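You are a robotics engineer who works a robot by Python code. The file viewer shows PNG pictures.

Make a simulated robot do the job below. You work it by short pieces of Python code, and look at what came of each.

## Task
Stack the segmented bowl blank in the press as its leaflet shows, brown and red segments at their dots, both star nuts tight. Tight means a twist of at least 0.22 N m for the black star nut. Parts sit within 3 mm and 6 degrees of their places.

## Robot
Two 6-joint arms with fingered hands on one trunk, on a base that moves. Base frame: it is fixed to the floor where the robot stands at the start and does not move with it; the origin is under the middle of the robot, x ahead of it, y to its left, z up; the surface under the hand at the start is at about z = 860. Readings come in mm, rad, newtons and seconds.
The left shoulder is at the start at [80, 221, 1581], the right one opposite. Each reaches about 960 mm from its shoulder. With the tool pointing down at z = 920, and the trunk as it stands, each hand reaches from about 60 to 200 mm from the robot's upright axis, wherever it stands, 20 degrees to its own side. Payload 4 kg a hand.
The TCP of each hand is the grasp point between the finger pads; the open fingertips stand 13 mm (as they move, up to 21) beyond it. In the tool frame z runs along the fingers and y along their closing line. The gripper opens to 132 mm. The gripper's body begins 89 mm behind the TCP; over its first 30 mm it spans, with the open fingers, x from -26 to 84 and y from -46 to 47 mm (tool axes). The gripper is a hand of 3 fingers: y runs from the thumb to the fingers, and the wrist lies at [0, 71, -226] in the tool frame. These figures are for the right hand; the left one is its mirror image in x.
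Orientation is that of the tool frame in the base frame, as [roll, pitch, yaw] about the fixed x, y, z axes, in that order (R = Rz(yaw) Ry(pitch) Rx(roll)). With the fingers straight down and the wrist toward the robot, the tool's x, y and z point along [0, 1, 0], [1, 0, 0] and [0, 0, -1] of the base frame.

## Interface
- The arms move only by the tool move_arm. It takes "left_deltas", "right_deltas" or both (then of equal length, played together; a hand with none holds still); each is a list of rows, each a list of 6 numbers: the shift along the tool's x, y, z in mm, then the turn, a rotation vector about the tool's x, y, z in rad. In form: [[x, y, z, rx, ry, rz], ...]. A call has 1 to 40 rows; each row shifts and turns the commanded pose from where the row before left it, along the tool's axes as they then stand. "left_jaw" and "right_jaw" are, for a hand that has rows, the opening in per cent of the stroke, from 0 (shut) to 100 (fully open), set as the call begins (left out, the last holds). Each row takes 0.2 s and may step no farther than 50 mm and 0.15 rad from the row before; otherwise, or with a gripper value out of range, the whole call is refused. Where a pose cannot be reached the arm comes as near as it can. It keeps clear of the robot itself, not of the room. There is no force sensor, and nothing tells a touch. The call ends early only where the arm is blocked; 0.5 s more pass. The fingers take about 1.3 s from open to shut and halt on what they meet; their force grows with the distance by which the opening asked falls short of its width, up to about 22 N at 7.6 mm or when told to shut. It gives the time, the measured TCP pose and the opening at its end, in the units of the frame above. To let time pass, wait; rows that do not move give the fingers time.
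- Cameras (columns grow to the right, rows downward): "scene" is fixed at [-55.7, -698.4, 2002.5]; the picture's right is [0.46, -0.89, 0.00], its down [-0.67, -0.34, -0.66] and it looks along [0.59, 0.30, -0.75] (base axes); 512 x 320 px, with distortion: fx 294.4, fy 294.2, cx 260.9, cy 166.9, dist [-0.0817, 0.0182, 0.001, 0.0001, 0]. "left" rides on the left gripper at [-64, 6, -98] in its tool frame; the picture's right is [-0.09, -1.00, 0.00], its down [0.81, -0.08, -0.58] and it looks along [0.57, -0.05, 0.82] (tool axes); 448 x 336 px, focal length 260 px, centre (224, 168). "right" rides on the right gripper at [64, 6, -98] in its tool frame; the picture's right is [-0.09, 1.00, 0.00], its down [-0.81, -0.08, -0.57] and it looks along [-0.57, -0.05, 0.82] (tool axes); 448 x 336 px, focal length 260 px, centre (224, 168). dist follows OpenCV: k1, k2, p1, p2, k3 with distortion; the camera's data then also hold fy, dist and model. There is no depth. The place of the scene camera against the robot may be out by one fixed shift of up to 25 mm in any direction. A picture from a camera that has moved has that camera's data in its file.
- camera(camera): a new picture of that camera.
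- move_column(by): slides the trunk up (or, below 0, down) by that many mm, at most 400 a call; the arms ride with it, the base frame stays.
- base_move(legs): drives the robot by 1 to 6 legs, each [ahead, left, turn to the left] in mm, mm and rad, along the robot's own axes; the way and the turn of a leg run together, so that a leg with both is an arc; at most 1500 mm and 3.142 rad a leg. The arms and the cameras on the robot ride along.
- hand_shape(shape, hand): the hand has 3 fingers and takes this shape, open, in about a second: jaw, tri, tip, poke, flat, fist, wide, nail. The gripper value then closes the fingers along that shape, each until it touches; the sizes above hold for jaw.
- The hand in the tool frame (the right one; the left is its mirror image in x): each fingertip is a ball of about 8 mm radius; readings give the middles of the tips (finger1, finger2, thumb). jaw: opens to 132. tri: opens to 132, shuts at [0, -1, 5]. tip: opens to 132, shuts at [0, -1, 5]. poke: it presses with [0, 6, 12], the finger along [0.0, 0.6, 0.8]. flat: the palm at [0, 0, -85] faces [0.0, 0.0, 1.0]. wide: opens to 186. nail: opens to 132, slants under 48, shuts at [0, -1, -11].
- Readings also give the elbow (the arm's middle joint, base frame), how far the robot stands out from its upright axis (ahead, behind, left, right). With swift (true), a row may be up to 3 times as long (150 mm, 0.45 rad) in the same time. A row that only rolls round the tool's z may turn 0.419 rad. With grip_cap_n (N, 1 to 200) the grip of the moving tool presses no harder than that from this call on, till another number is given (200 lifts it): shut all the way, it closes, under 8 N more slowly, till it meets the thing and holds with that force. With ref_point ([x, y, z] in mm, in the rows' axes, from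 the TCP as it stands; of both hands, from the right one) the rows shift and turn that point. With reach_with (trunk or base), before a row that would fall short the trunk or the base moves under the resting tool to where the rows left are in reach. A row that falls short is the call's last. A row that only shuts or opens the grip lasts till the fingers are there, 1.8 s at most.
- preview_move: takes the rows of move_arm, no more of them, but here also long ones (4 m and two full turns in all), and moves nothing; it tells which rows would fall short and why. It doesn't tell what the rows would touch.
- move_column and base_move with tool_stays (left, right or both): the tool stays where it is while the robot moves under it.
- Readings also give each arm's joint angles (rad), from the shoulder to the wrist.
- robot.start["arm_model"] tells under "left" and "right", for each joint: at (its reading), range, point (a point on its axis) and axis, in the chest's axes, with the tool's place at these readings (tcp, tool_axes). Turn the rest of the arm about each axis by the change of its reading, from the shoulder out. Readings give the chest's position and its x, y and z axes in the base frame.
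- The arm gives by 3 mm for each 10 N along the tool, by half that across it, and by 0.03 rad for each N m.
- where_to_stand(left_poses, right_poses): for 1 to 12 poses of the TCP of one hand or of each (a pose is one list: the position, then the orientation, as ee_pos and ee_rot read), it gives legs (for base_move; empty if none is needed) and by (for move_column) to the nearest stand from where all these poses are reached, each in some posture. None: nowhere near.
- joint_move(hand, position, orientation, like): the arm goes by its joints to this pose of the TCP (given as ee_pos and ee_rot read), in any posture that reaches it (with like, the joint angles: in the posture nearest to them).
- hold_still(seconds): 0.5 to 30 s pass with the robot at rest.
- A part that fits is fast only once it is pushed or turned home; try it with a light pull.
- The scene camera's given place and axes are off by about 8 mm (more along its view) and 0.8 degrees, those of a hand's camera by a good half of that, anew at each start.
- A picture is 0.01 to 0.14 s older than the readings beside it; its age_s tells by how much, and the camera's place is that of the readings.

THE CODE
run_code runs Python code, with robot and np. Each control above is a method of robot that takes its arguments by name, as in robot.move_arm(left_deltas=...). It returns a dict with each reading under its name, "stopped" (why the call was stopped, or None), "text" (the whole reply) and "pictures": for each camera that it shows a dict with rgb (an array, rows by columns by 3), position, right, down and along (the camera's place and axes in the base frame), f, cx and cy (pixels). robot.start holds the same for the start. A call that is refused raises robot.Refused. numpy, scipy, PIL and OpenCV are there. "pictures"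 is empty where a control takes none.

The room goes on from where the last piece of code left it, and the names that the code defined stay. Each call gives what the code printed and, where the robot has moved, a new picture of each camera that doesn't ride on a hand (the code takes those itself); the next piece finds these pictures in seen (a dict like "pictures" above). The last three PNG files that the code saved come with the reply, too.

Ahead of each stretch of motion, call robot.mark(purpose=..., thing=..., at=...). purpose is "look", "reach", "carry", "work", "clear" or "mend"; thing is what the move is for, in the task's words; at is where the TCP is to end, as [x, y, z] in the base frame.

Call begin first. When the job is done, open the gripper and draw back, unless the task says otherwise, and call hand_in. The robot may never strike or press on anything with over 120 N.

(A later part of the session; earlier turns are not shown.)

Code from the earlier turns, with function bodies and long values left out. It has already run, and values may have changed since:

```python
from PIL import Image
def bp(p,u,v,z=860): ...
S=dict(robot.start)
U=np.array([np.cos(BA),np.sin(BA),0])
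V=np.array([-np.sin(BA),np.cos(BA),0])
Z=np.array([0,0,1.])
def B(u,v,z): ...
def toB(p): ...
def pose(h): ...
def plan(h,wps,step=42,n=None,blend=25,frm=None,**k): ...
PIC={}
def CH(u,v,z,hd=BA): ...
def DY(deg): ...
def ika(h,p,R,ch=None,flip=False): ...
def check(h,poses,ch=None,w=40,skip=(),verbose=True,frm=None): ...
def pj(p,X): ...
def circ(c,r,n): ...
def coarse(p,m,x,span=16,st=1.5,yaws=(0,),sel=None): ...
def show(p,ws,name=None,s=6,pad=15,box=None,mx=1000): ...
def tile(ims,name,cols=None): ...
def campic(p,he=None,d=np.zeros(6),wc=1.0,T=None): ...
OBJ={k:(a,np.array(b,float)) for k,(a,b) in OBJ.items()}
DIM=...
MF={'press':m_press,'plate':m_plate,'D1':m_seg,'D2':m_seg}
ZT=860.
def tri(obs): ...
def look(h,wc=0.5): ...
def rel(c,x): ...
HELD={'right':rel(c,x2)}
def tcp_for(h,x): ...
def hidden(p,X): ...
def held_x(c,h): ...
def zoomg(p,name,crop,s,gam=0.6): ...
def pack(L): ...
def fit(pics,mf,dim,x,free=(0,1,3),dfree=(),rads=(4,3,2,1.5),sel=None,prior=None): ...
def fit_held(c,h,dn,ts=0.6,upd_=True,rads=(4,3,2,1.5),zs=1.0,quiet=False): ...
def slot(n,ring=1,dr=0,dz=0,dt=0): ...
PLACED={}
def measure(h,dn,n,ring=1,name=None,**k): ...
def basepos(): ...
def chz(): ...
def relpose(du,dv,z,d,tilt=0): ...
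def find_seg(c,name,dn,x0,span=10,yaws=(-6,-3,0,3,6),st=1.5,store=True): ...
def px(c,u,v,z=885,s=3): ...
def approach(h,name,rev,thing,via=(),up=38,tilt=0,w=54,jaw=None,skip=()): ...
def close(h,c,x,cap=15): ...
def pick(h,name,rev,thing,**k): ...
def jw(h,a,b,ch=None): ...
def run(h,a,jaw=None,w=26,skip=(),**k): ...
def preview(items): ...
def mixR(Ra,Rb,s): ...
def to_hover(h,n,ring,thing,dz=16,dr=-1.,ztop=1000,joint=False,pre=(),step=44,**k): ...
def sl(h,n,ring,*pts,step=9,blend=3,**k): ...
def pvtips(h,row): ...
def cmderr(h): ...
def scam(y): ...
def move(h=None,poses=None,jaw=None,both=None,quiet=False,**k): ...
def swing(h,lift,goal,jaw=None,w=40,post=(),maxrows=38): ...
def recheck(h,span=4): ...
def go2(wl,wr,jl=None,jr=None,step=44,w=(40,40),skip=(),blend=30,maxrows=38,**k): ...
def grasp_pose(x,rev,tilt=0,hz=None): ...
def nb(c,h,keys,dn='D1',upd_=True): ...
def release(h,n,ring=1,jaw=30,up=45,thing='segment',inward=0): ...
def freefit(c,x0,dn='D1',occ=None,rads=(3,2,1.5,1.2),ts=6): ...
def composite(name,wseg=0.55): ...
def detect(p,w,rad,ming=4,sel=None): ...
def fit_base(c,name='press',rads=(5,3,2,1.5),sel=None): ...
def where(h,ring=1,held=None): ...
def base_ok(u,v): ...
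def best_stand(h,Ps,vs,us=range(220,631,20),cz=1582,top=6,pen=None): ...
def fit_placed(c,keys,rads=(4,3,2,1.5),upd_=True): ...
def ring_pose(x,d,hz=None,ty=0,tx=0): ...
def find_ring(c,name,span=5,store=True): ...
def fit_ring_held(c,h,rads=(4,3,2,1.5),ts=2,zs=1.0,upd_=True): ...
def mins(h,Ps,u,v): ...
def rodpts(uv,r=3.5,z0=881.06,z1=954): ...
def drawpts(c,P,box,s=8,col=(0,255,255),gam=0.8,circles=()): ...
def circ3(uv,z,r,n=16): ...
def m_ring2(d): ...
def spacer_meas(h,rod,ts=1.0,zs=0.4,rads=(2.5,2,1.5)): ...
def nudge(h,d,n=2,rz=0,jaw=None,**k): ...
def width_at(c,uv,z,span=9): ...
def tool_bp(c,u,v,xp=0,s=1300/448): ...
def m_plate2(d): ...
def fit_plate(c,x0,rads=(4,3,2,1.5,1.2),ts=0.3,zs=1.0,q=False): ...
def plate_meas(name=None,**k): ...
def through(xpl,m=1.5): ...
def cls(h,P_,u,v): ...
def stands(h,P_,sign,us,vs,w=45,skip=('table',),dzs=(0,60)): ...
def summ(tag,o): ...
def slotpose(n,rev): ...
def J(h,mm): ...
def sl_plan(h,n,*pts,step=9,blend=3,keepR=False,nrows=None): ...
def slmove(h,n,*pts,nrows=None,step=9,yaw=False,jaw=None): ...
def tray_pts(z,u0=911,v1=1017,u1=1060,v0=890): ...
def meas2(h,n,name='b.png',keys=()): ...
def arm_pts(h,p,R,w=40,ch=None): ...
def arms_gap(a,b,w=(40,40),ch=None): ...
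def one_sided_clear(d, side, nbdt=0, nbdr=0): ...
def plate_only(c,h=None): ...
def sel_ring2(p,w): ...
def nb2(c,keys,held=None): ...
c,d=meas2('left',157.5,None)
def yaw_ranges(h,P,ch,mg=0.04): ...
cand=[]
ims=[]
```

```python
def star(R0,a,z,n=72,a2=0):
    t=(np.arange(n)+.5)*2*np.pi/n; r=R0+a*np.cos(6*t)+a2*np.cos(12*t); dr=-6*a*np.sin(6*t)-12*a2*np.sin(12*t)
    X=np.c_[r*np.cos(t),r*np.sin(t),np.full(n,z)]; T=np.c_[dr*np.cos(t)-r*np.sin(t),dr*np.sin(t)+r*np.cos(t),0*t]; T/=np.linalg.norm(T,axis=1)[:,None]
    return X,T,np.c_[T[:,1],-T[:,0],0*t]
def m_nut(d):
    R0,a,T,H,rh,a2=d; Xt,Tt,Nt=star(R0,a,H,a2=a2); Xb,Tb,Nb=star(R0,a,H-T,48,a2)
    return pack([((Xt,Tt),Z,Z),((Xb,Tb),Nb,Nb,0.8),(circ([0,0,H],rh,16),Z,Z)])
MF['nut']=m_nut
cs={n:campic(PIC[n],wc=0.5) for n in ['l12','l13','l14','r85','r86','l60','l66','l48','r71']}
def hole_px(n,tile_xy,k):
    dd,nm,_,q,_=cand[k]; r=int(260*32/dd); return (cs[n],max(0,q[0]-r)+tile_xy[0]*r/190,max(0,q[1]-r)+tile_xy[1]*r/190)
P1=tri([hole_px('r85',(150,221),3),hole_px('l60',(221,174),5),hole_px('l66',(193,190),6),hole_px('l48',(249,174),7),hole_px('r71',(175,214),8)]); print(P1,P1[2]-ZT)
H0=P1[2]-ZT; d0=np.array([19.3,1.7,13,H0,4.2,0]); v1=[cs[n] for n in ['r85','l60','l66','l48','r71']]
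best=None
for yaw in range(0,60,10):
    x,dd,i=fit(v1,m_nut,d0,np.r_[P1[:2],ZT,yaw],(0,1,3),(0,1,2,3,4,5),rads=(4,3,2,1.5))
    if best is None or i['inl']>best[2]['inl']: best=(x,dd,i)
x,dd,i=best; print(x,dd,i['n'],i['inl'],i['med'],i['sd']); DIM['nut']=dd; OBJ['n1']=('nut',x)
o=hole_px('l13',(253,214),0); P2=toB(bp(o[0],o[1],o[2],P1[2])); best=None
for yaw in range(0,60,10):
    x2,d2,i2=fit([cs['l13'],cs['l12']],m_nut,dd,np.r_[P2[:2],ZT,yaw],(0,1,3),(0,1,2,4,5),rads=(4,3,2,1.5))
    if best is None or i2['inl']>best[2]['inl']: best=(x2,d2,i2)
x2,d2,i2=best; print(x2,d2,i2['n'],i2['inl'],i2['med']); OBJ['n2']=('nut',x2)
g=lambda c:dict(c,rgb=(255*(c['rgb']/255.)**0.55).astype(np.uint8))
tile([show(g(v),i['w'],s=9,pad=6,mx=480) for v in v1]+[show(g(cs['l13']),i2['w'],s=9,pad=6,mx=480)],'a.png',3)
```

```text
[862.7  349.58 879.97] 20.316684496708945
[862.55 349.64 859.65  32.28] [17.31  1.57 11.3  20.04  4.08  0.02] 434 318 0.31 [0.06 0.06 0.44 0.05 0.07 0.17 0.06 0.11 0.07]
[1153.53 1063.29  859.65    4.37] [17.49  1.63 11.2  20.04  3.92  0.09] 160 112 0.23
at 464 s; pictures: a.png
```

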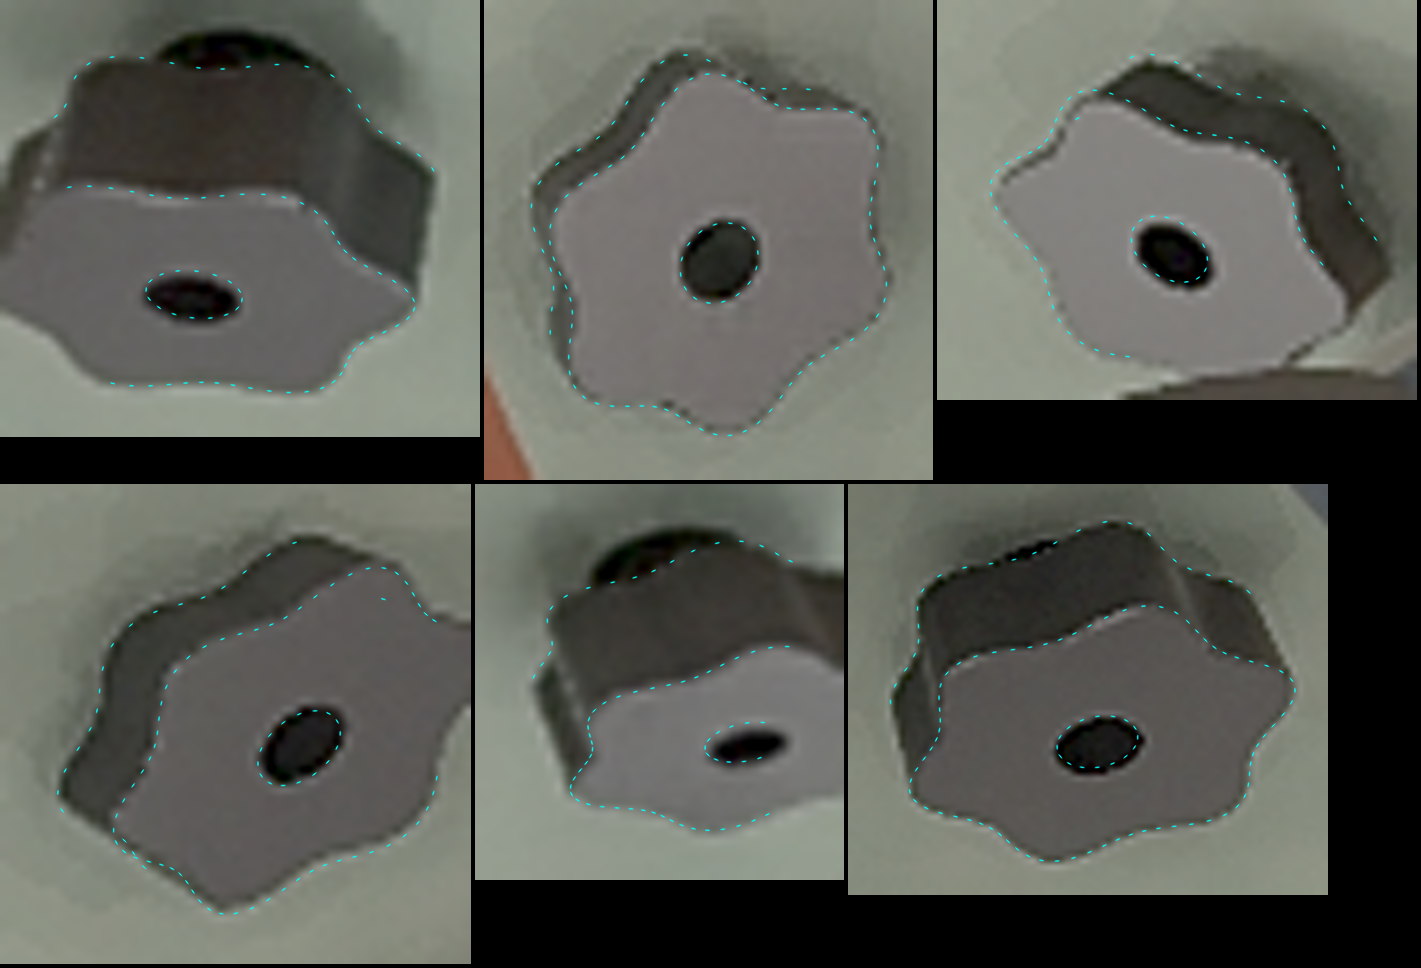

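```python
DIM['nut']=np.array([17.4,1.6,11.25,20.05,4.05,0.05]); HZN=18.9
def nut_pose(x,d): return B(x[0],x[1],x[2]+HZN),DY(d)
gn=nut_pose(OBJ['n1'][1],OBJ['n1'][1][3]+90)
cr=look('right'); xr,ir=fit_held(cr,'right','D2',rads=(5,4,3,2,1.5),ts=2,zs=0.5)
hv=tcp_for('right',slot(247.5,2,dr=4.5,dt=0.4,dz=32)); p,R=pose('left'); pr,Rr=pose('right')
wl=[(p+14*Z+60*V+15*U,mixR(R,gn[1],0.15)),(gn[0]+80*Z-25*V,gn[1]),(gn[0]+35*Z,gn[1]),gn]
wr=[(np.r_[hv[0][:2],998]-22*V,hv[1]),(hv[0]+10*Z,hv[1]),hv]
a=plan('left',wl,step=36,blend=25,end=0.2); b=plan('right',wr,n=len(a),blend=18,end=0.15)
print(len(a),arms_gap(a,b)); ok=check('left',a,w=52)&check('right',b,w=24)&preview({'left':a,'right':b}); assert ok
robot.mark(purpose='carry',thing='yellow segment',at=tcp_for('right',slot(247.5,2))[0].tolist())
move(both={'left':(a,J('left',52)),'right':(b,None)})
c,d=measure('right','D2',247.5,2,'b.png',rads=(3,2,1.5),ts=0.6,zs=0.3); o=nb2(c,[202.5,292.5],'right')
def find_nut(c,x0,span=4,zs=1.0):
    x=coarse(c,m_nut(DIM['nut']),np.array(x0[:4],float),span,1,(-4,0,4)); z0=x0[2]
    x,_,i=fit([c],m_nut,DIM['nut'],x,range(4),rads=(4,3,2,1.5),prior=lambda x:np.r_[(x[2]-z0)/zs]); print('nut',x,'in tool',rel(c,x)[0],i['n'],i['inl'],i['med']); return x,i
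cl=look('left'); xn,i=find_nut(cl,OBJ['n1'][1]); show(cl,i['w'],'a.png',box=(110,50,350,250),mx=900)
```

```text
held [ 800.73 -343.36  980.03  -96.03   -0.24    0.29] in tool [ 0.42 -1.38 23.98] change [ 0.14  0.14  0.3   0.04 -0.18  0.37] 69 51 0.24
14 [285. 279. 270. 276. 284. 286. 263. 237. 216. 199. 187. 190. 198. 204.]
left rows 14 dq 0.21 margin 0.02 clear 4 ('table', 0, 13) q [0.76, 0.57, 0.55, 0.71, -1.35, 1.12]
right rows 14 dq 0.11 margin 0.27 clear 14 ('rodR', 2, 13) q [-0.83, 0.05, 1.55, 0.26, -0.94, 2.72]
left t 467.9 atB [861.82 350.23 882.  ] err [-0.73  0.6   3.45] 0.005 w 51.7
right t 467.9 atB [747.74 -35.19 954.5 ] err [ 0.42  1.39 -0.67] 0.001 w 21.7
held [ 749.76  -34.    931.04 -112.85    0.51    0.21] in tool [ 0.8  -1.82 24.03] change [ 0.52  0.26 -0.05 -0.3   0.47  0.34] 69 44 0.27
plate2 off [-0.8  -0.05  0.34  0.03 -0.01  0.02] 206 143 0.27 own 61 sd [0.07 0.05 0.11]
>> dr dt dz dyaw tilt [ 2.09  1.86 31.5  -0.39  0.52  0.23]
  placed 202.5 [-1.18  1.46 -0.15  0.2  -0.   -0.  ] 15 14 0.08 sd [0.4  0.39 1.35]
  placed 292.5 [-0.42  0.47 -0.02 -0.2  -0.02 -0.03] 51 27 0.45 sd [0.16 0.17 0.4 ]
nut [861.51 348.67 858.98  32.35] in tool [ 1.25 -1.48 22.38] 104 62 0.36
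at 468 s; pictures: scene, b.png, a.png
```

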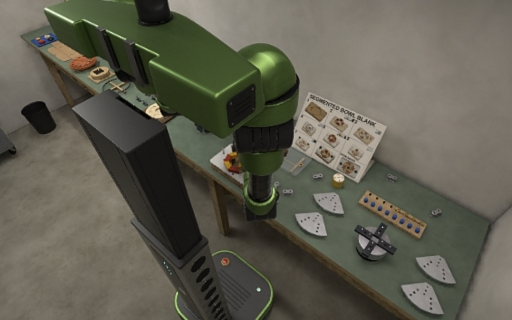

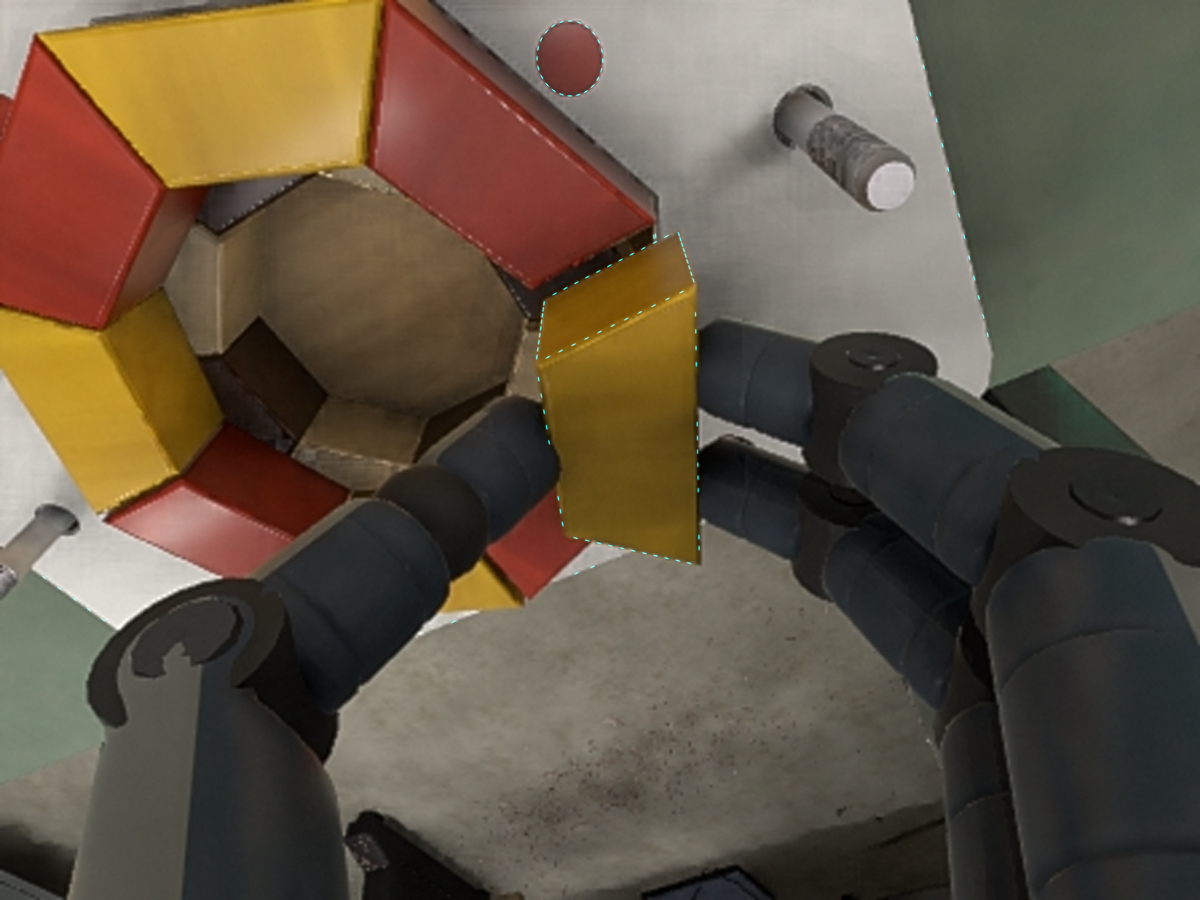

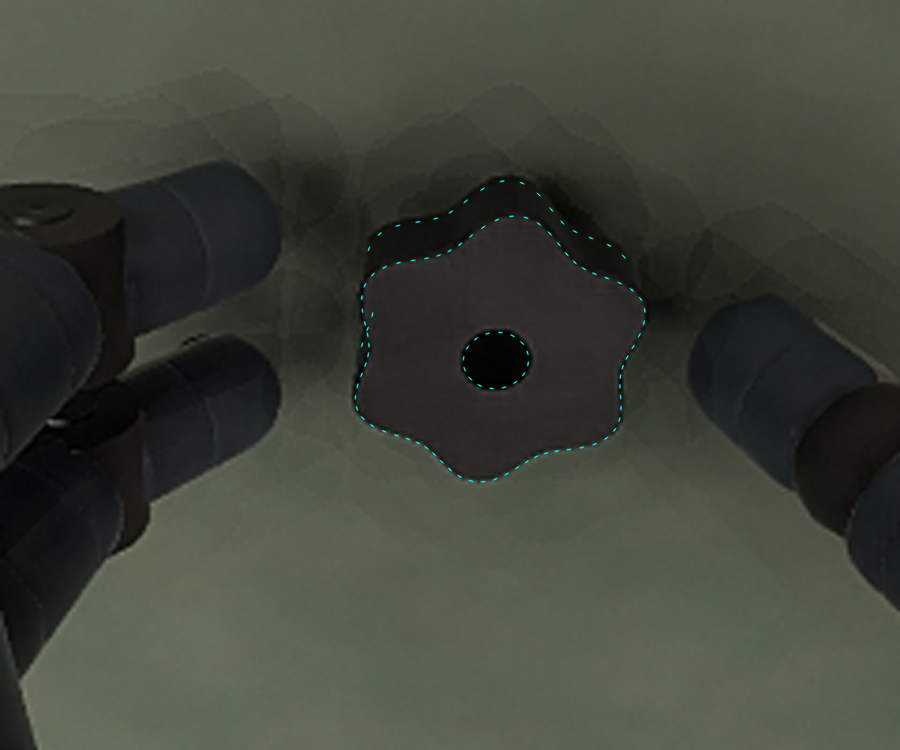

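```python
p,R=pose('left'); dl=R@(rel(cl,xn)[0]-np.array([0,0,HZN+0.2]))
pr,Rr=pose('right'); tr=B(*slot(247.5,2,dr=4.3,dt=1.1,dz=28.5)[:3])-Rr@HELD['right'][0]
move(both={'left':([(p+dl*s,R) for s in (.4,.8,1)],None),'right':([(pr+(tr-pr)*s,Rr) for s in (.4,.8,1)],None)})
c,d=meas2('right',247.5,None); cl=look('left'); xn,i=find_nut(cl,xn)
```

```text
left t 468.8 atB [863.49 346.41 878.3 ] err [ 1.93 -2.18  0.22] 0.002 w 51.7
right t 468.8 atB [746.47 -39.16 952.8 ] err [-1.06 -2.29  1.08] 0.001 w 21.7
in-hand check: 71 edges, median 0.34 px
plate2 off [-0.12 -0.53  0.28  0.02 -0.01  0.01] 185 137 0.27 own 56 sd [0.07 0.05 0.12]
>> dr dt dz dyaw tilt [ 5.58  0.43 29.34 -0.37  0.5   0.27]
nut [861.92 348.75 858.63  32.44] in tool [ 0.32  1.76 19.86] 101 66 0.23
at 469 s; pictures: scene
```

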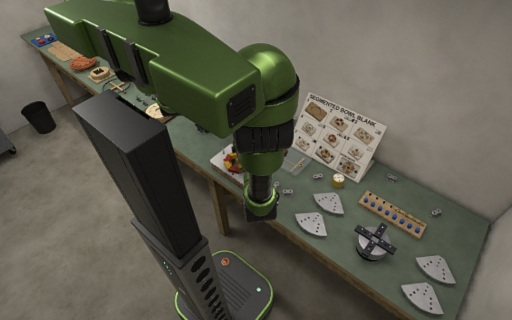

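```python
HELD['left']=rel(cl,xn); pr,Rr=pose('right'); dzz=d[2]-10.3
b=[(pr-Z*dzz*s+0.2*s*(-np.sin(np.radians(247.5))*U+np.cos(np.radians(247.5))*V),Rr) for s in (.12,.4,.7,.92,1)]
move(both={'left':([pose('left')]*5,0),'right':(b,None)},grip_cap_n=15)
c,d=meas2('right',247.5); o=nb2(c,[202.5,292.5],'right')
def fit_nut_held(c,h,rads=(4,3,2,1.5),ts=1.5,zs=0.7,upd_=True,wide=False):
    x0=held_x(c,h); x=coarse(c,m_nut(DIM['nut']),x0,4,0.7,(-6,-3,0,3,6)) if wide else x0
    x,_,i=fit([c],m_nut,DIM['nut'],x,range(6),rads=rads,prior=lambda x:np.r_[(x[4:6]-x0[4:6])/ts,(x[2]-x0[2])/zs])
    if upd_: HELD[h]=rel(c,x)
    print('nut held',x,'in tool',rel(c,x)[0],'change',x-x0,i['n'],i['inl'],i['med']); return x,i
cl=look('left'); xn,i=fit_nut_held(cl,'left',wide=True); print(S['left_fingertips']); show(dict(cl,rgb=(255*(cl['rgb']/255.)**0.6).astype(np.uint8)),i['w'],'a.png',box=(140,70,330,230),mx=900)
```

```text
left t 470.3 atB [863.3  346.36 878.  ] err [ 0.11 -0.97 -0.49] 0.002 w 29.1
right t 470.3 atB [746.16 -38.21 934.4 ] err [-0.45 -0.31  0.88] 0.002 w 21.7
in-hand check: 59 edges, median 0.28 px
plate2 off [-0.36 -0.02 -0.13  0.01  0.01 -0.  ] 172 132 0.22 own 62 sd [0.06 0.04 0.11]
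>> dr dt dz dyaw tilt [ 5.57  0.42 10.71 -0.37  0.45  0.25]
  placed 202.5 [-1.2   1.36 -0.15  0.5  -0.02 -0.02] 24 23 0.08 sd [0.35 0.3  0.62]
  placed 292.5 [ 0.05  0.7   0.01  1.81 -0.05 -0.05] 49 30 0.36 sd [0.15 0.15 0.37]
nut held [863.53 349.99 859.15  20.78  -2.19   1.7 ] in tool [-1.95  1.89 19.01] change [  1.86   1.31   0.86 -11.66  -2.19   1.69] 83 63 0.26
[[-11.8, 23.4, 4.4], [11.7, 19.8, 4.2], [0.5, -19.8, 3.2]]
at 470 s; pictures: scene, b.png, a.png
```

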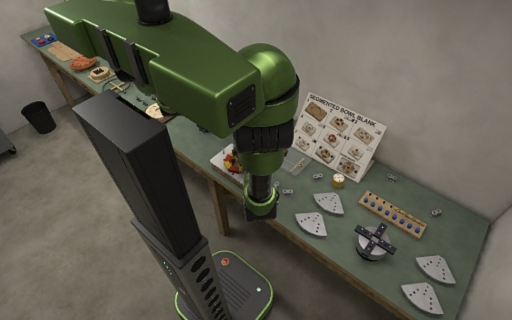

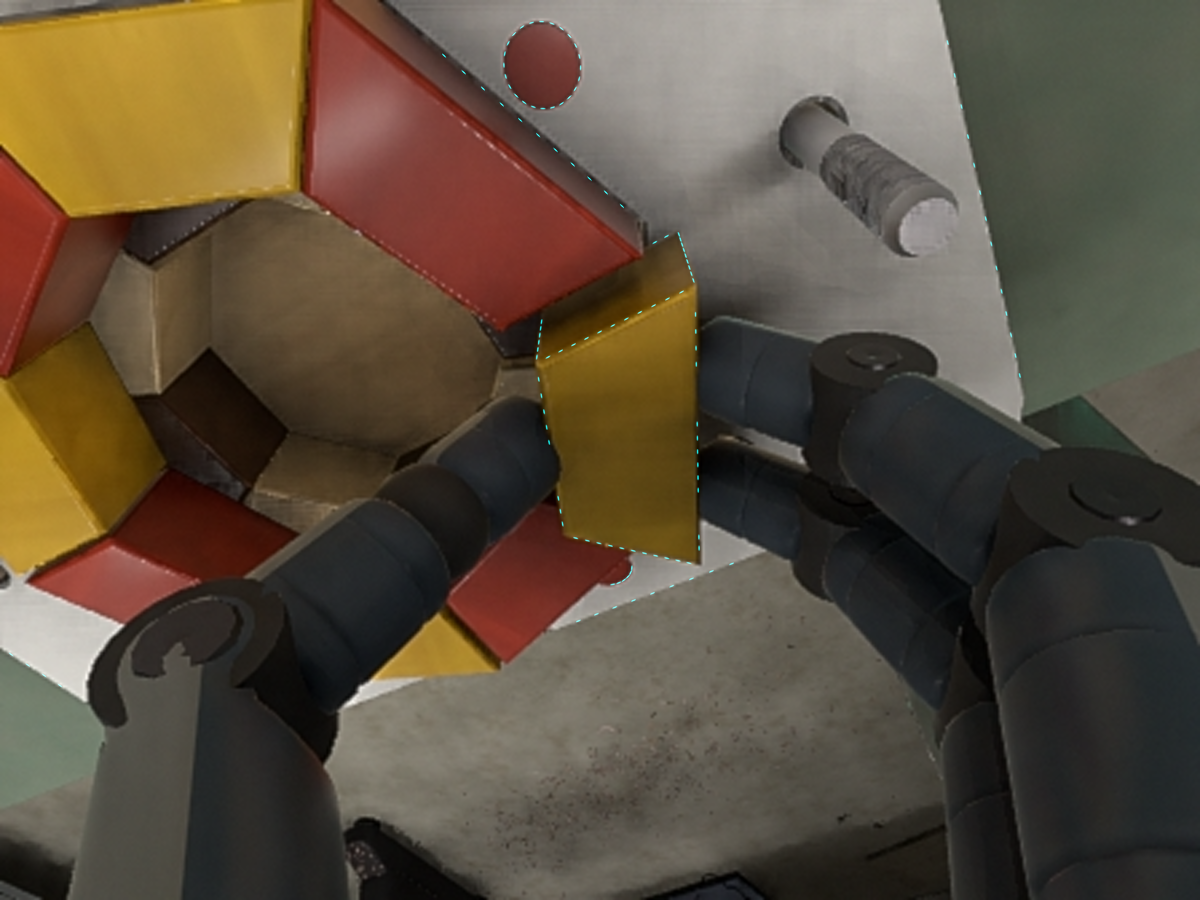

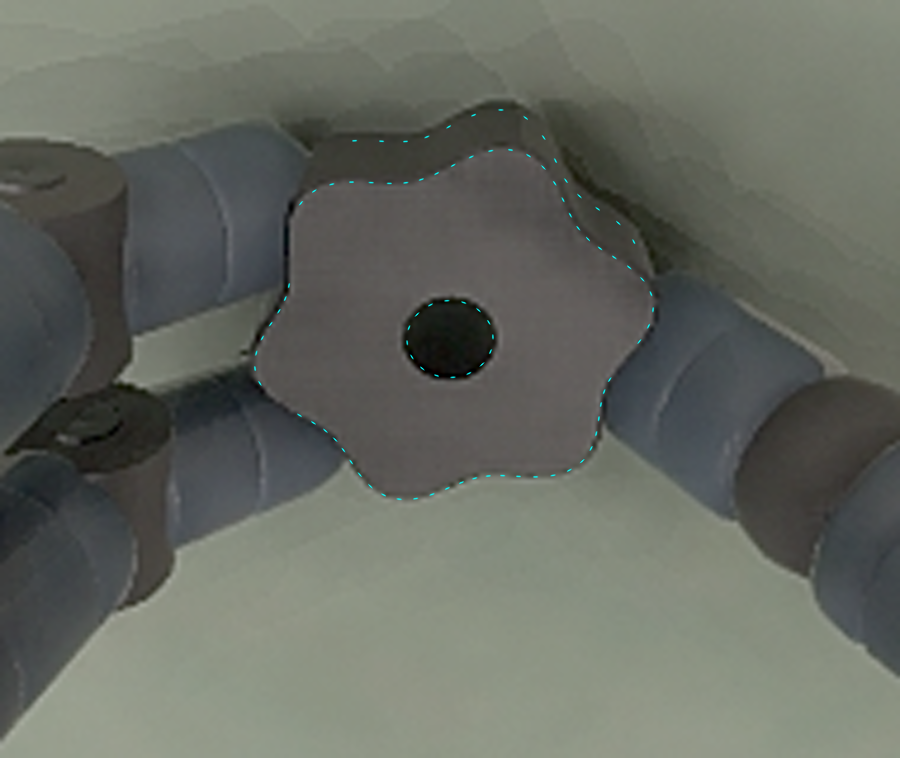

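```python
slmove('right',247.5,(2.0,10.4,0.45),(-1.0,10.0,0.35),nrows=4); c,d=meas2('right',247.5); o=nb2(c,[202.5,292.5],'right')
```

```text
right t 471.6 atB [749.49 -32.45 933.8 ] err [ 0.6  -0.74  0.58] 0.001 w 21.7
in-hand check: 50 edges, median 0.26 px
plate2 off [ 0.44  0.25 -0.21  0.04  0.01  0.  ] 178 143 0.21 own 58 sd [0.06 0.04 0.11]
>> dr dt dz dyaw tilt [-0.69  0.7  10.1  -0.35  0.46  0.27]
  placed 202.5 [-1.16  1.26 -0.14 -0.33 -0.02 -0.03] 31 30 0.12 sd [0.35 0.27 0.54]
  placed 292.5 [-0.32  1.23  0.04 -0.11 -0.02  0.  ] 53 26 0.53 sd [0.14 0.16 0.34]
at 472 s; pictures: scene, b.png
```

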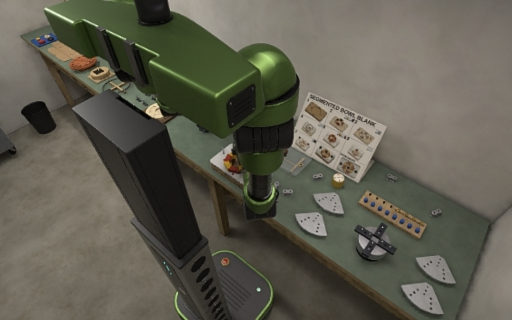

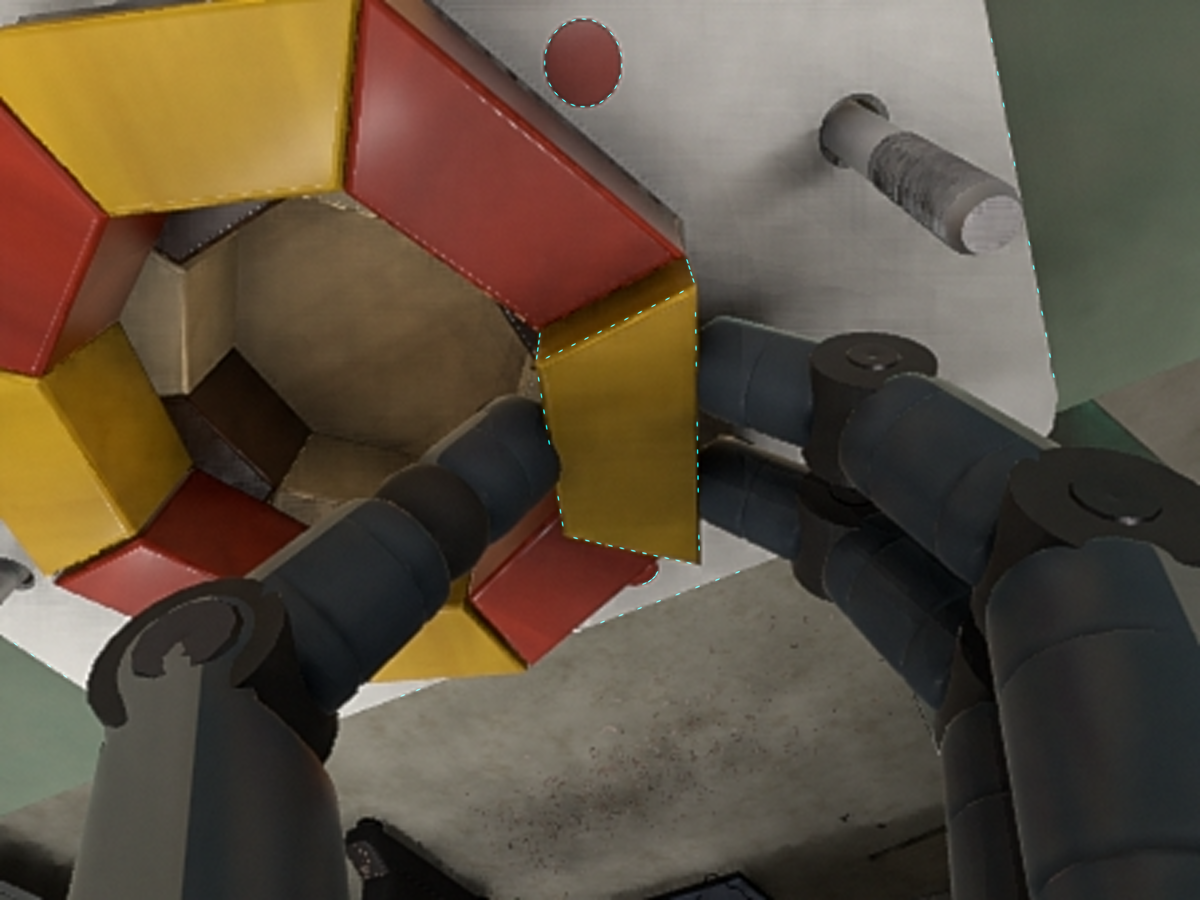

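```python
slmove('right',247.5,(-1.5,9.4,0.15),nrows=2); c,d=meas2('right',247.5,None); o=nb2(c,[202.5,292.5],'right')
cw=0.33-0.707*d[0]-0.707*abs(d[1]); print('corner clearance',cw)
if cw>0.75 and d[0]<-0.9:
    p,R=pose('right'); move('right',[(p-(d[2]-0.6)*s*Z,R) for s in (.2,.5,.8,1)]); c,d=meas2('right',247.5); o=nb2(c,[202.5,292.5],'right')
```

```text
right t 472.1 atB [749.44 -32.67 932.3 ] err [ 0.55 -1.49 -0.32] 0.001 w 21.7
in-hand check: 55 edges, median 0.30 px
plate2 off [ 0.6  -0.8  -0.68  0.03 -0.01  0.01] 175 132 0.25 own 58 sd [0.07 0.05 0.1 ]
>> dr dt dz dyaw tilt [-1.18  0.72  9.86 -0.37  0.48  0.24]
  placed 202.5 [-1.2   1.11 -0.13 -0.14 -0.02 -0.03] 34 33 0.09 sd [0.35 0.27 0.52]
  placed 292.5 [-0.2   0.93 -0.09  0.96 -0.04 -0.01] 53 33 0.34 sd [0.17 0.15 0.35]
corner clearance 0.6563412939232776
at 472 s; pictures: scene
```

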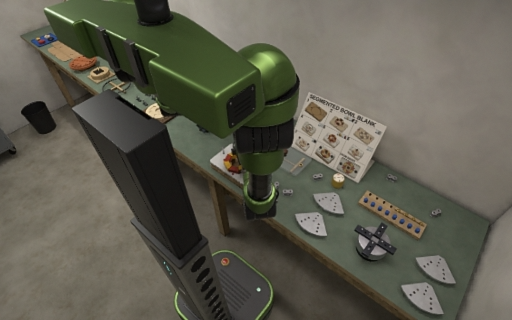

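```python
slmove('right',247.5,(-1.55,8.6,0.3),(-1.55,0.6,0.3),nrows=5); c,d=meas2('right',247.5); o=nb2(c,[202.5,292.5],'right')
```

```text
right t 473.3 atB [748.29 -31.18 923.2 ] err [-0.76 -0.01 -0.62] 0.002 w 21.7
in-hand check: 31 edges, median 0.20 px
plate2 off [-0.38  0.23 -0.2  -0.    0.02 -0.  ] 172 109 0.34 own 52 sd [0.08 0.05 0.12]
>> dr dt dz dyaw tilt [-2.12 -0.37 -0.17 -0.35  0.46  0.27]
  placed 202.5 [-0.64 -0.08 -0.16 -0.14  0.08 -0.01] 53 39 0.19 sd [0.31 0.22 0.38]
  placed 292.5 [-0.29  0.51 -0.11 -0.15 -0.01  0.03] 53 32 0.24 sd [0.14 0.15 0.32]
at 473 s; pictures: scene, b.png
```

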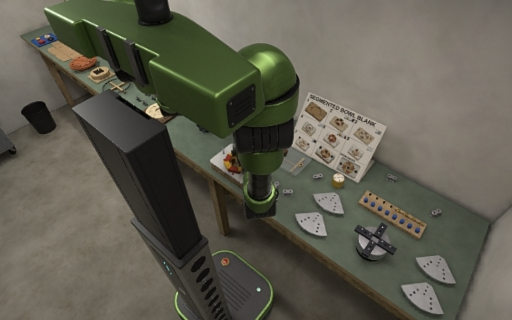

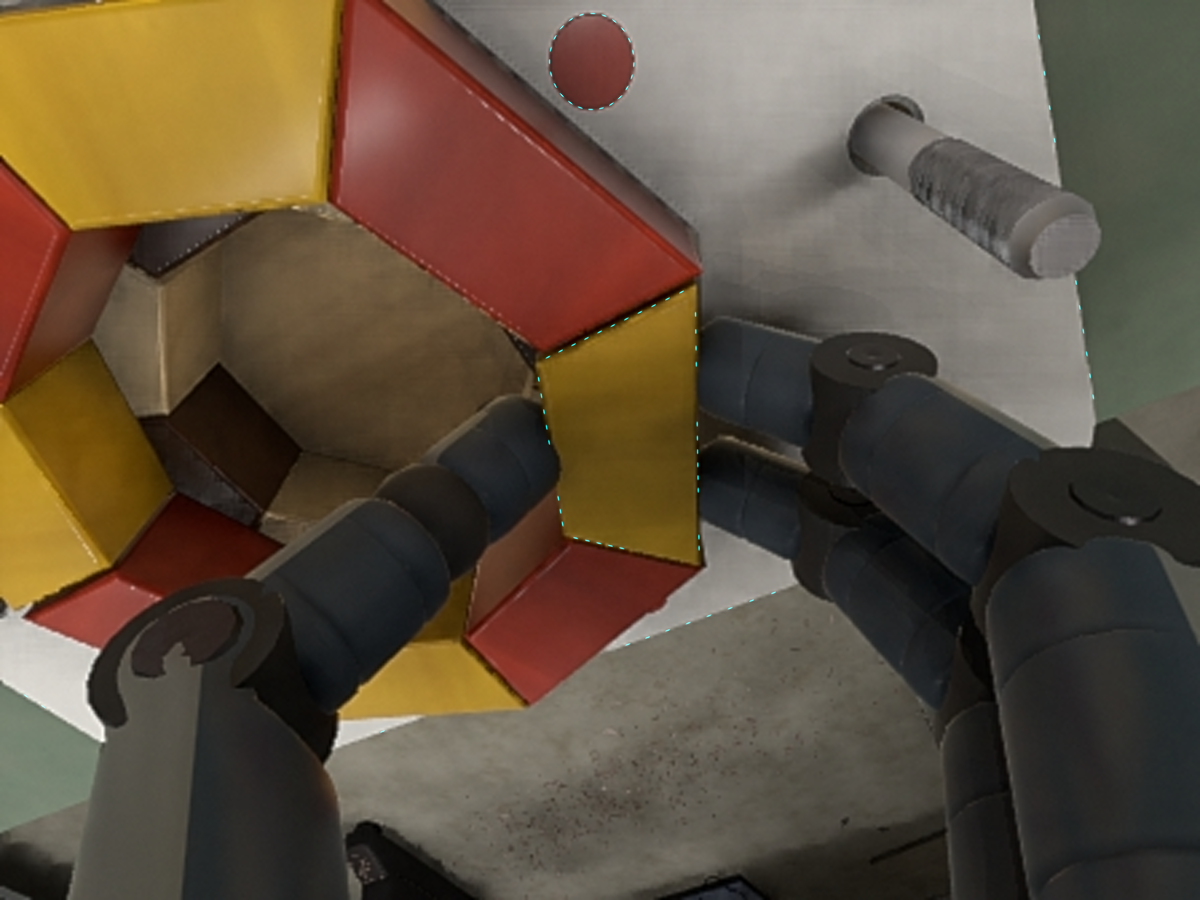

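```python
slmove('right',247.5,(-0.9,0.0,-0.1),nrows=2); c,d=meas2('right',247.5,None)
release('right',247.5,2,jaw=J('right',36),up=62,thing='yellow segment'); PLACED[2,202.5]=slot(202.5,2,dr=-0.64,dt=-0.05,dz=-0.15)
c=where('right',2); o=nb2(c,[22.5,67.5,112.5,157.5,202.5,247.5,292.5,337.5]); Image.fromarray(np.max([show(v[1],v[2]['w'],box=(0,0,448,336),mx=1200) for v in o.values() if v[2]['n']>0],0)).save('a.png')
```

```text
right t 473.8 atB [749.03 -31.32 923.4 ] err [0.61 0.31 0.18] 0.001 w 21.7
in-hand check: 37 edges, median 0.29 px
plate2 off [ 0.15  0.15  0.21 -0.01  0.01  0.01] 171 106 0.41 own 52 sd [0.08 0.05 0.12]
>> dr dt dz dyaw tilt [-1.73 -0.05 -0.36 -0.34  0.45  0.29]
right t 476.7 atB [748.44 -31.86 985.9 ] err [-0.35 -0.96  1.04] 0.003 w 37.0
plate2 off [ 0.2  -0.31 -0.04  0.04  0.03 -0.03] 325 221 0.28 own 117 sd [0.05 0.05 0.1 ]
  placed 22.5 [-0.45  0.05 -0.14 -0.35 -0.03 -0.05] 67 61 0.2 sd [0.1  0.26 0.26]
  placed 67.5 [-0.56 -0.48 -0.18 -0.62  0.04 -0.02] 79 48 0.22 sd [0.21 0.26 0.38]
  placed 112.5 [-0.26 -0.51 -0.17 -0.64 -0.01  0.01] 33 25 0.22 sd [0.28 0.28 1.03]
  placed 157.5 [-0.23 -1.42 -0.15  0.65  0.    0.  ] 15 15 0.18 sd [0.27 0.43 1.06]
  placed 202.5 [-0.64 -1.81 -0.16 -0.31 -0.03 -0.06] 48 44 0.1 sd [0.23 0.29 0.47]
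  placed 247.5 [-1.37  0.08 -0.35 -0.86  0.03  0.02] 50 39 0.27 sd [0.24 0.17 0.47]
  placed 292.5 [-0.31 -0.59 -0.18  0.38  0.02  0.03] 49 31 0.28 sd [0.17 0.18 0.53]
  placed 337.5 [-0.35 -0.37 -0.16 -0.25 -0.01 -0.01] 29 21 0.2 sd [0.17 0.21 0.54]
at 477 s; pictures: scene, a.png
```

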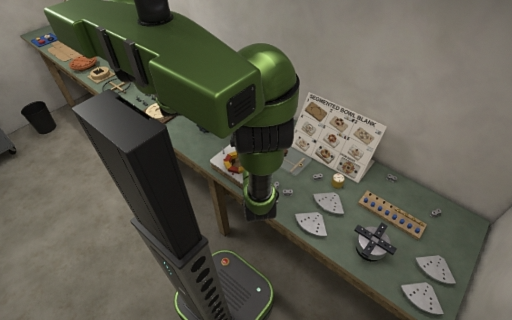

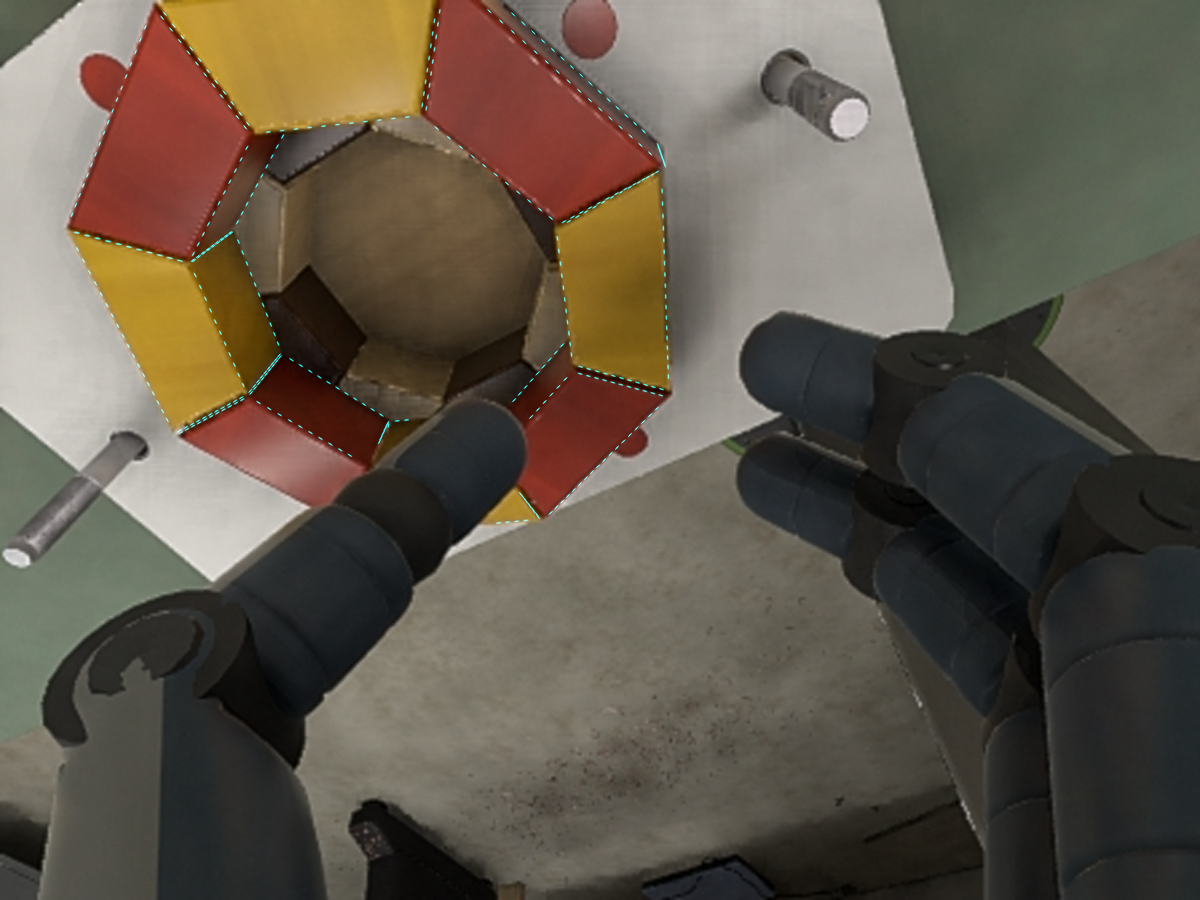

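```python
for n,v in o.items():
    if v[2]['inl']>=25: PLACED[2,n]=0.5*(PLACED[2,n]+np.r_[v[0][:3],PLACED[2,n][3]])
cand=[]
for n,p in PIC.items():
    if 'hand' not in p: continue
    try: cc=campic(p)
    except Exception: continue
    X=B(970,-110,925); q=pj(cc,X[None])[0]; dd=(X-cc['position'])@cc['along']
    if dd>0 and 15<q[0]<433 and 15<q[1]<321 and dd<520 and not hidden(cc,X[None])[0]: cand.append((round(dd),n,q.round().tolist(),toB(cc['position']).round().tolist()))
cand.sort(); print(*cand[:12],sep='\n'); ims=[]
for dd,n,q,_ in cand[:6]:
    cc=campic(PIC[n]); r=int(260*130/dd); box=(int(max(0,q[0]-r)),int(max(0,q[1]-r)),int(min(448,q[0]+r)),int(min(336,q[1]+r))); ims.append(drawpts(cc,[],box,330/r,gam=0.8))
tile(ims,'a.png',3)
```

```text
(341, 'r1', [170.0, 140.0], [684.0, -100.0, 1126.0])
at 477 s; pictures: a.png
```

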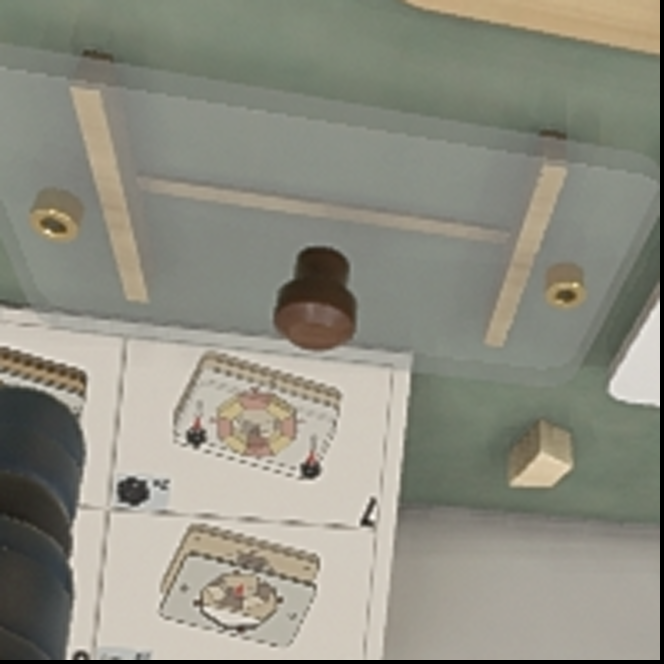

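```python
p,R=pose('left'); pr,Rr=pose('right'); gL=relpose(440,490,1000,122); gR=(B(968,-110,985),DY(-90))
robot.mark(purpose='reach',thing='lid',at=B(970,-110,930).tolist())
go2([(p+60*Z-10*U-8*V,R),gL],[(pr+14*Z+60*U-20*V,mixR(Rr,gR[1],0.3)),(gR[0]+12*Z-25*U,gR[1]),gR],jr=J('right',56),step=34,w=(30,56),blend=25,skip=('table',))
c=look('right'); zoomg(c,'a.png',(0,0,448,336),3,0.9)
cl=look('left'); xn,i=fit_nut_held(cl,'left')
```

```text
left rows 10 dq 0.13 margin 0.11 clear 22 ('bowl', 21, 0) q [0.77, 0.21, 1.47, 0.7, -1.8, 1.48]
right rows 10 dq 0.13 margin 0.29 clear 21 ('rodR', 0, 0) q [-0.39, 0.52, 0.97, 0.68, -1.25, 1.83]
hands apart 283 step 34
left t 479.2 atB [814.48 309.22 999.3 ] err [-0.34  0.49 -0.7 ] 0.006 w 25.6
right t 479.2 atB [ 967.36 -113.31  985.2 ] err [-0.64 -3.31  0.2 ] 0.004 w 55.7
nut held [817.11 311.59 980.61  20.57  -0.19  -1.61] in tool [-3.8   0.88 18.44] change [ 2.1   0.13  0.58 -0.2   2.35 -3.06] 91 61 0.27
at 479 s; pictures: scene, a.png
```

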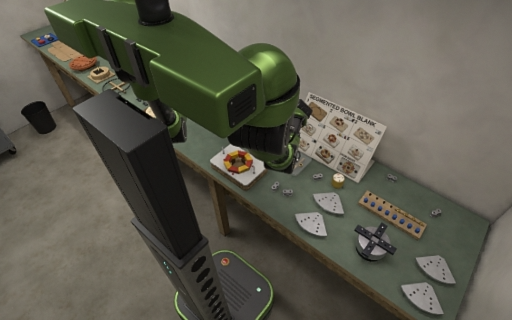

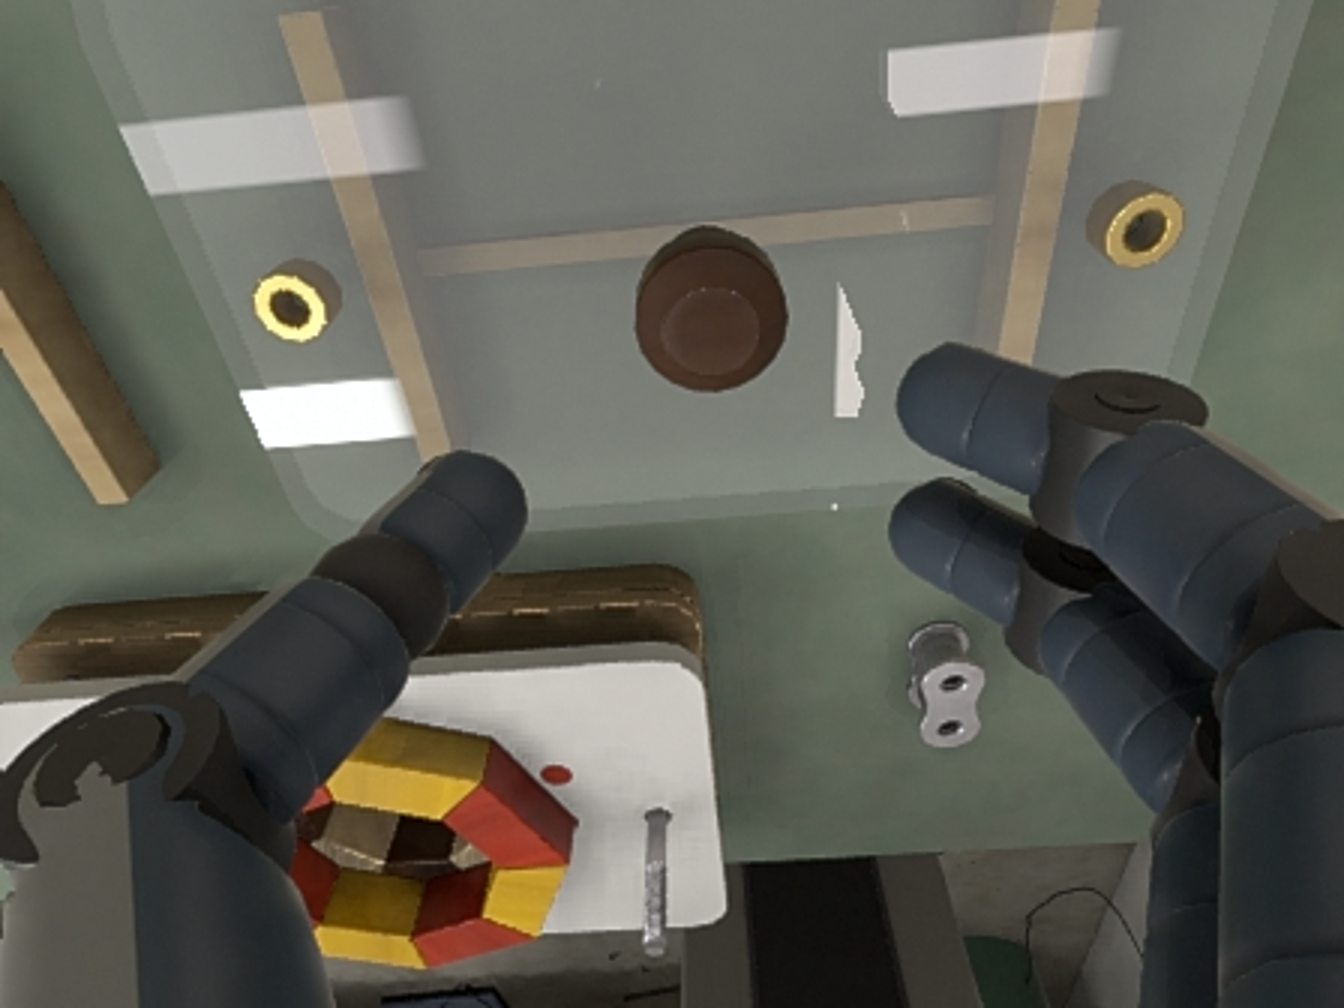

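```python
print(S['left_fingertips']); show(dict(cl,rgb=(255*(cl['rgb']/255.)**0.6).astype(np.uint8)),i['w'],'b.png',box=(140,70,330,230),mx=900)
c1=campic(PIC['r1'],wc=0.5); r=int(260*130/341); f=r/330; o1=(170-r,140-r)
print('knob top',tri([(c,709/3,331/3),(c1,o1[0]+316*f,o1[1]+327*f)]))
print('bush L',tri([(c,290/3,307/3),(c1,o1[0]+565*f,o1[1]+294*f)]),'bush R',tri([(c,1144/3,230/3),(c1,o1[0]+53*f,o1[1]+224*f)]))
for z in (885,890,895,900): a,b=px(c,290,307,z,3),px(c,1144,230,z,3); print(z,a,b,np.linalg.norm(a-b),(a+b)/2)
```

```text
[[-12.1, 22.4, 4.3], [10.9, 17.9, 4.8], [-0.2, -20.5, 3.8]]
knob top [ 969.43 -115.24  924.12]
bush L [970.86 -12.17 889.52] bush R [ 970.85 -219.55  890.03]
885 [969.32  -9.44 885.  ] [ 969.12 -222.64  885.  ] 213.1954853980804 [ 969.22 -116.04  885.  ]
890 [971.   -12.14 890.  ] [ 970.81 -219.81  890.  ] 207.66763828743964 [ 970.91 -115.98  890.  ]
895 [972.68 -14.84 895.  ] [ 972.49 -216.98  895.  ] 202.13979117679892 [ 972.59 -115.91  895.  ]
900 [974.36 -17.55 900.  ] [ 974.18 -214.16  900.  ] 196.61194406615817 [ 974.27 -115.85  900.  ]
at 479 s; pictures: b.png
```

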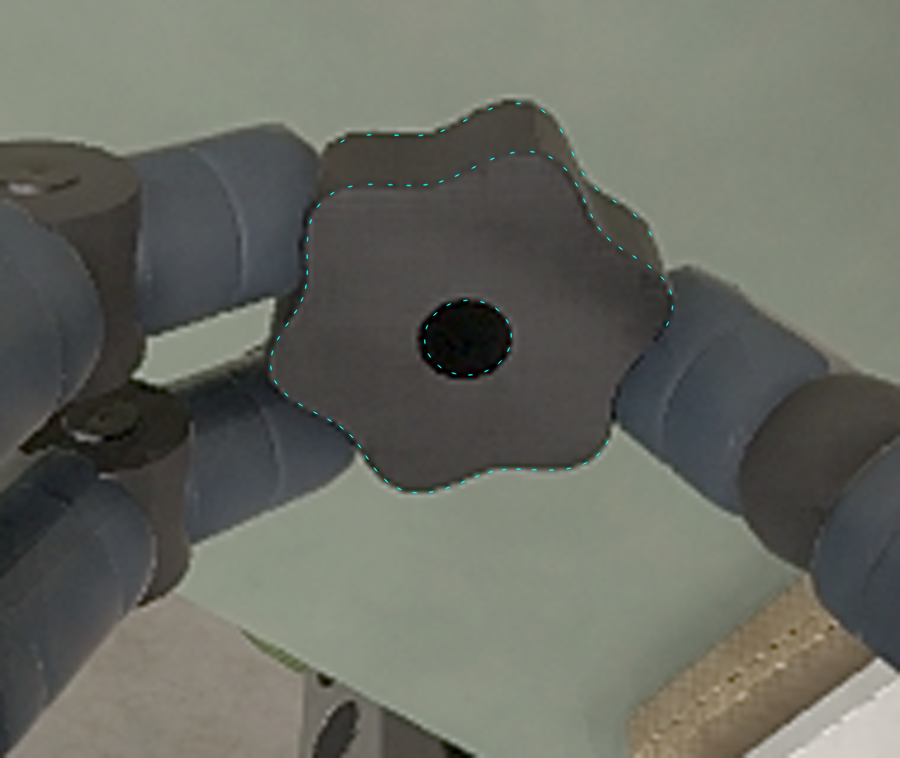

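```python
for z in (880.7,886,890.9):
    print(z,'inner',[px(c,u,v,z,3)[:2].round(1).tolist() for u,v in [(120,126),(241,392),(1275,20),(1200,270),(700,497)]],'outer',[px(c,u,v,z,3)[:2].round(1).tolist() for u,v in [(95,110),(265,470),(1310,20),(700,520)]])
tile([drawpts(c,[],(75,78,125,122),14,gam=0.8),drawpts(c,[],(355,54,405,98),14,gam=0.8),drawpts(c,[],(205,68,270,136),10,gam=0.6),drawpts(c1,[],(150,108,185,148),17,gam=0.6)],'a.png',2)
```

```text
880.7 inner [[1013.5, 15.7], [945.1, 15.8], [1010.6, -241.8], [956.1, -241.8], [897.6, -109.8]] outer [[1017.2, 19.8], [919.4, 19.2], [1009.9, -249.3], [888.8, -109.2]]
886 inner [[1014.0, 12.3], [947.5, 12.3], [1011.2, -238.4], [958.2, -238.4], [901.3, -109.9]] outer [[1017.6, 16.2], [922.5, 15.6], [1010.6, -245.7], [892.7, -109.3]]
890.9 inner [[1014.5, 9.0], [949.7, 9.1], [1011.8, -235.2], [960.1, -235.2], [904.6, -110.0]] outer [[1018.0, 12.8], [925.3, 12.3], [1011.2, -242.3], [896.4, -109.4]]
at 479 s; pictures: a.png
```

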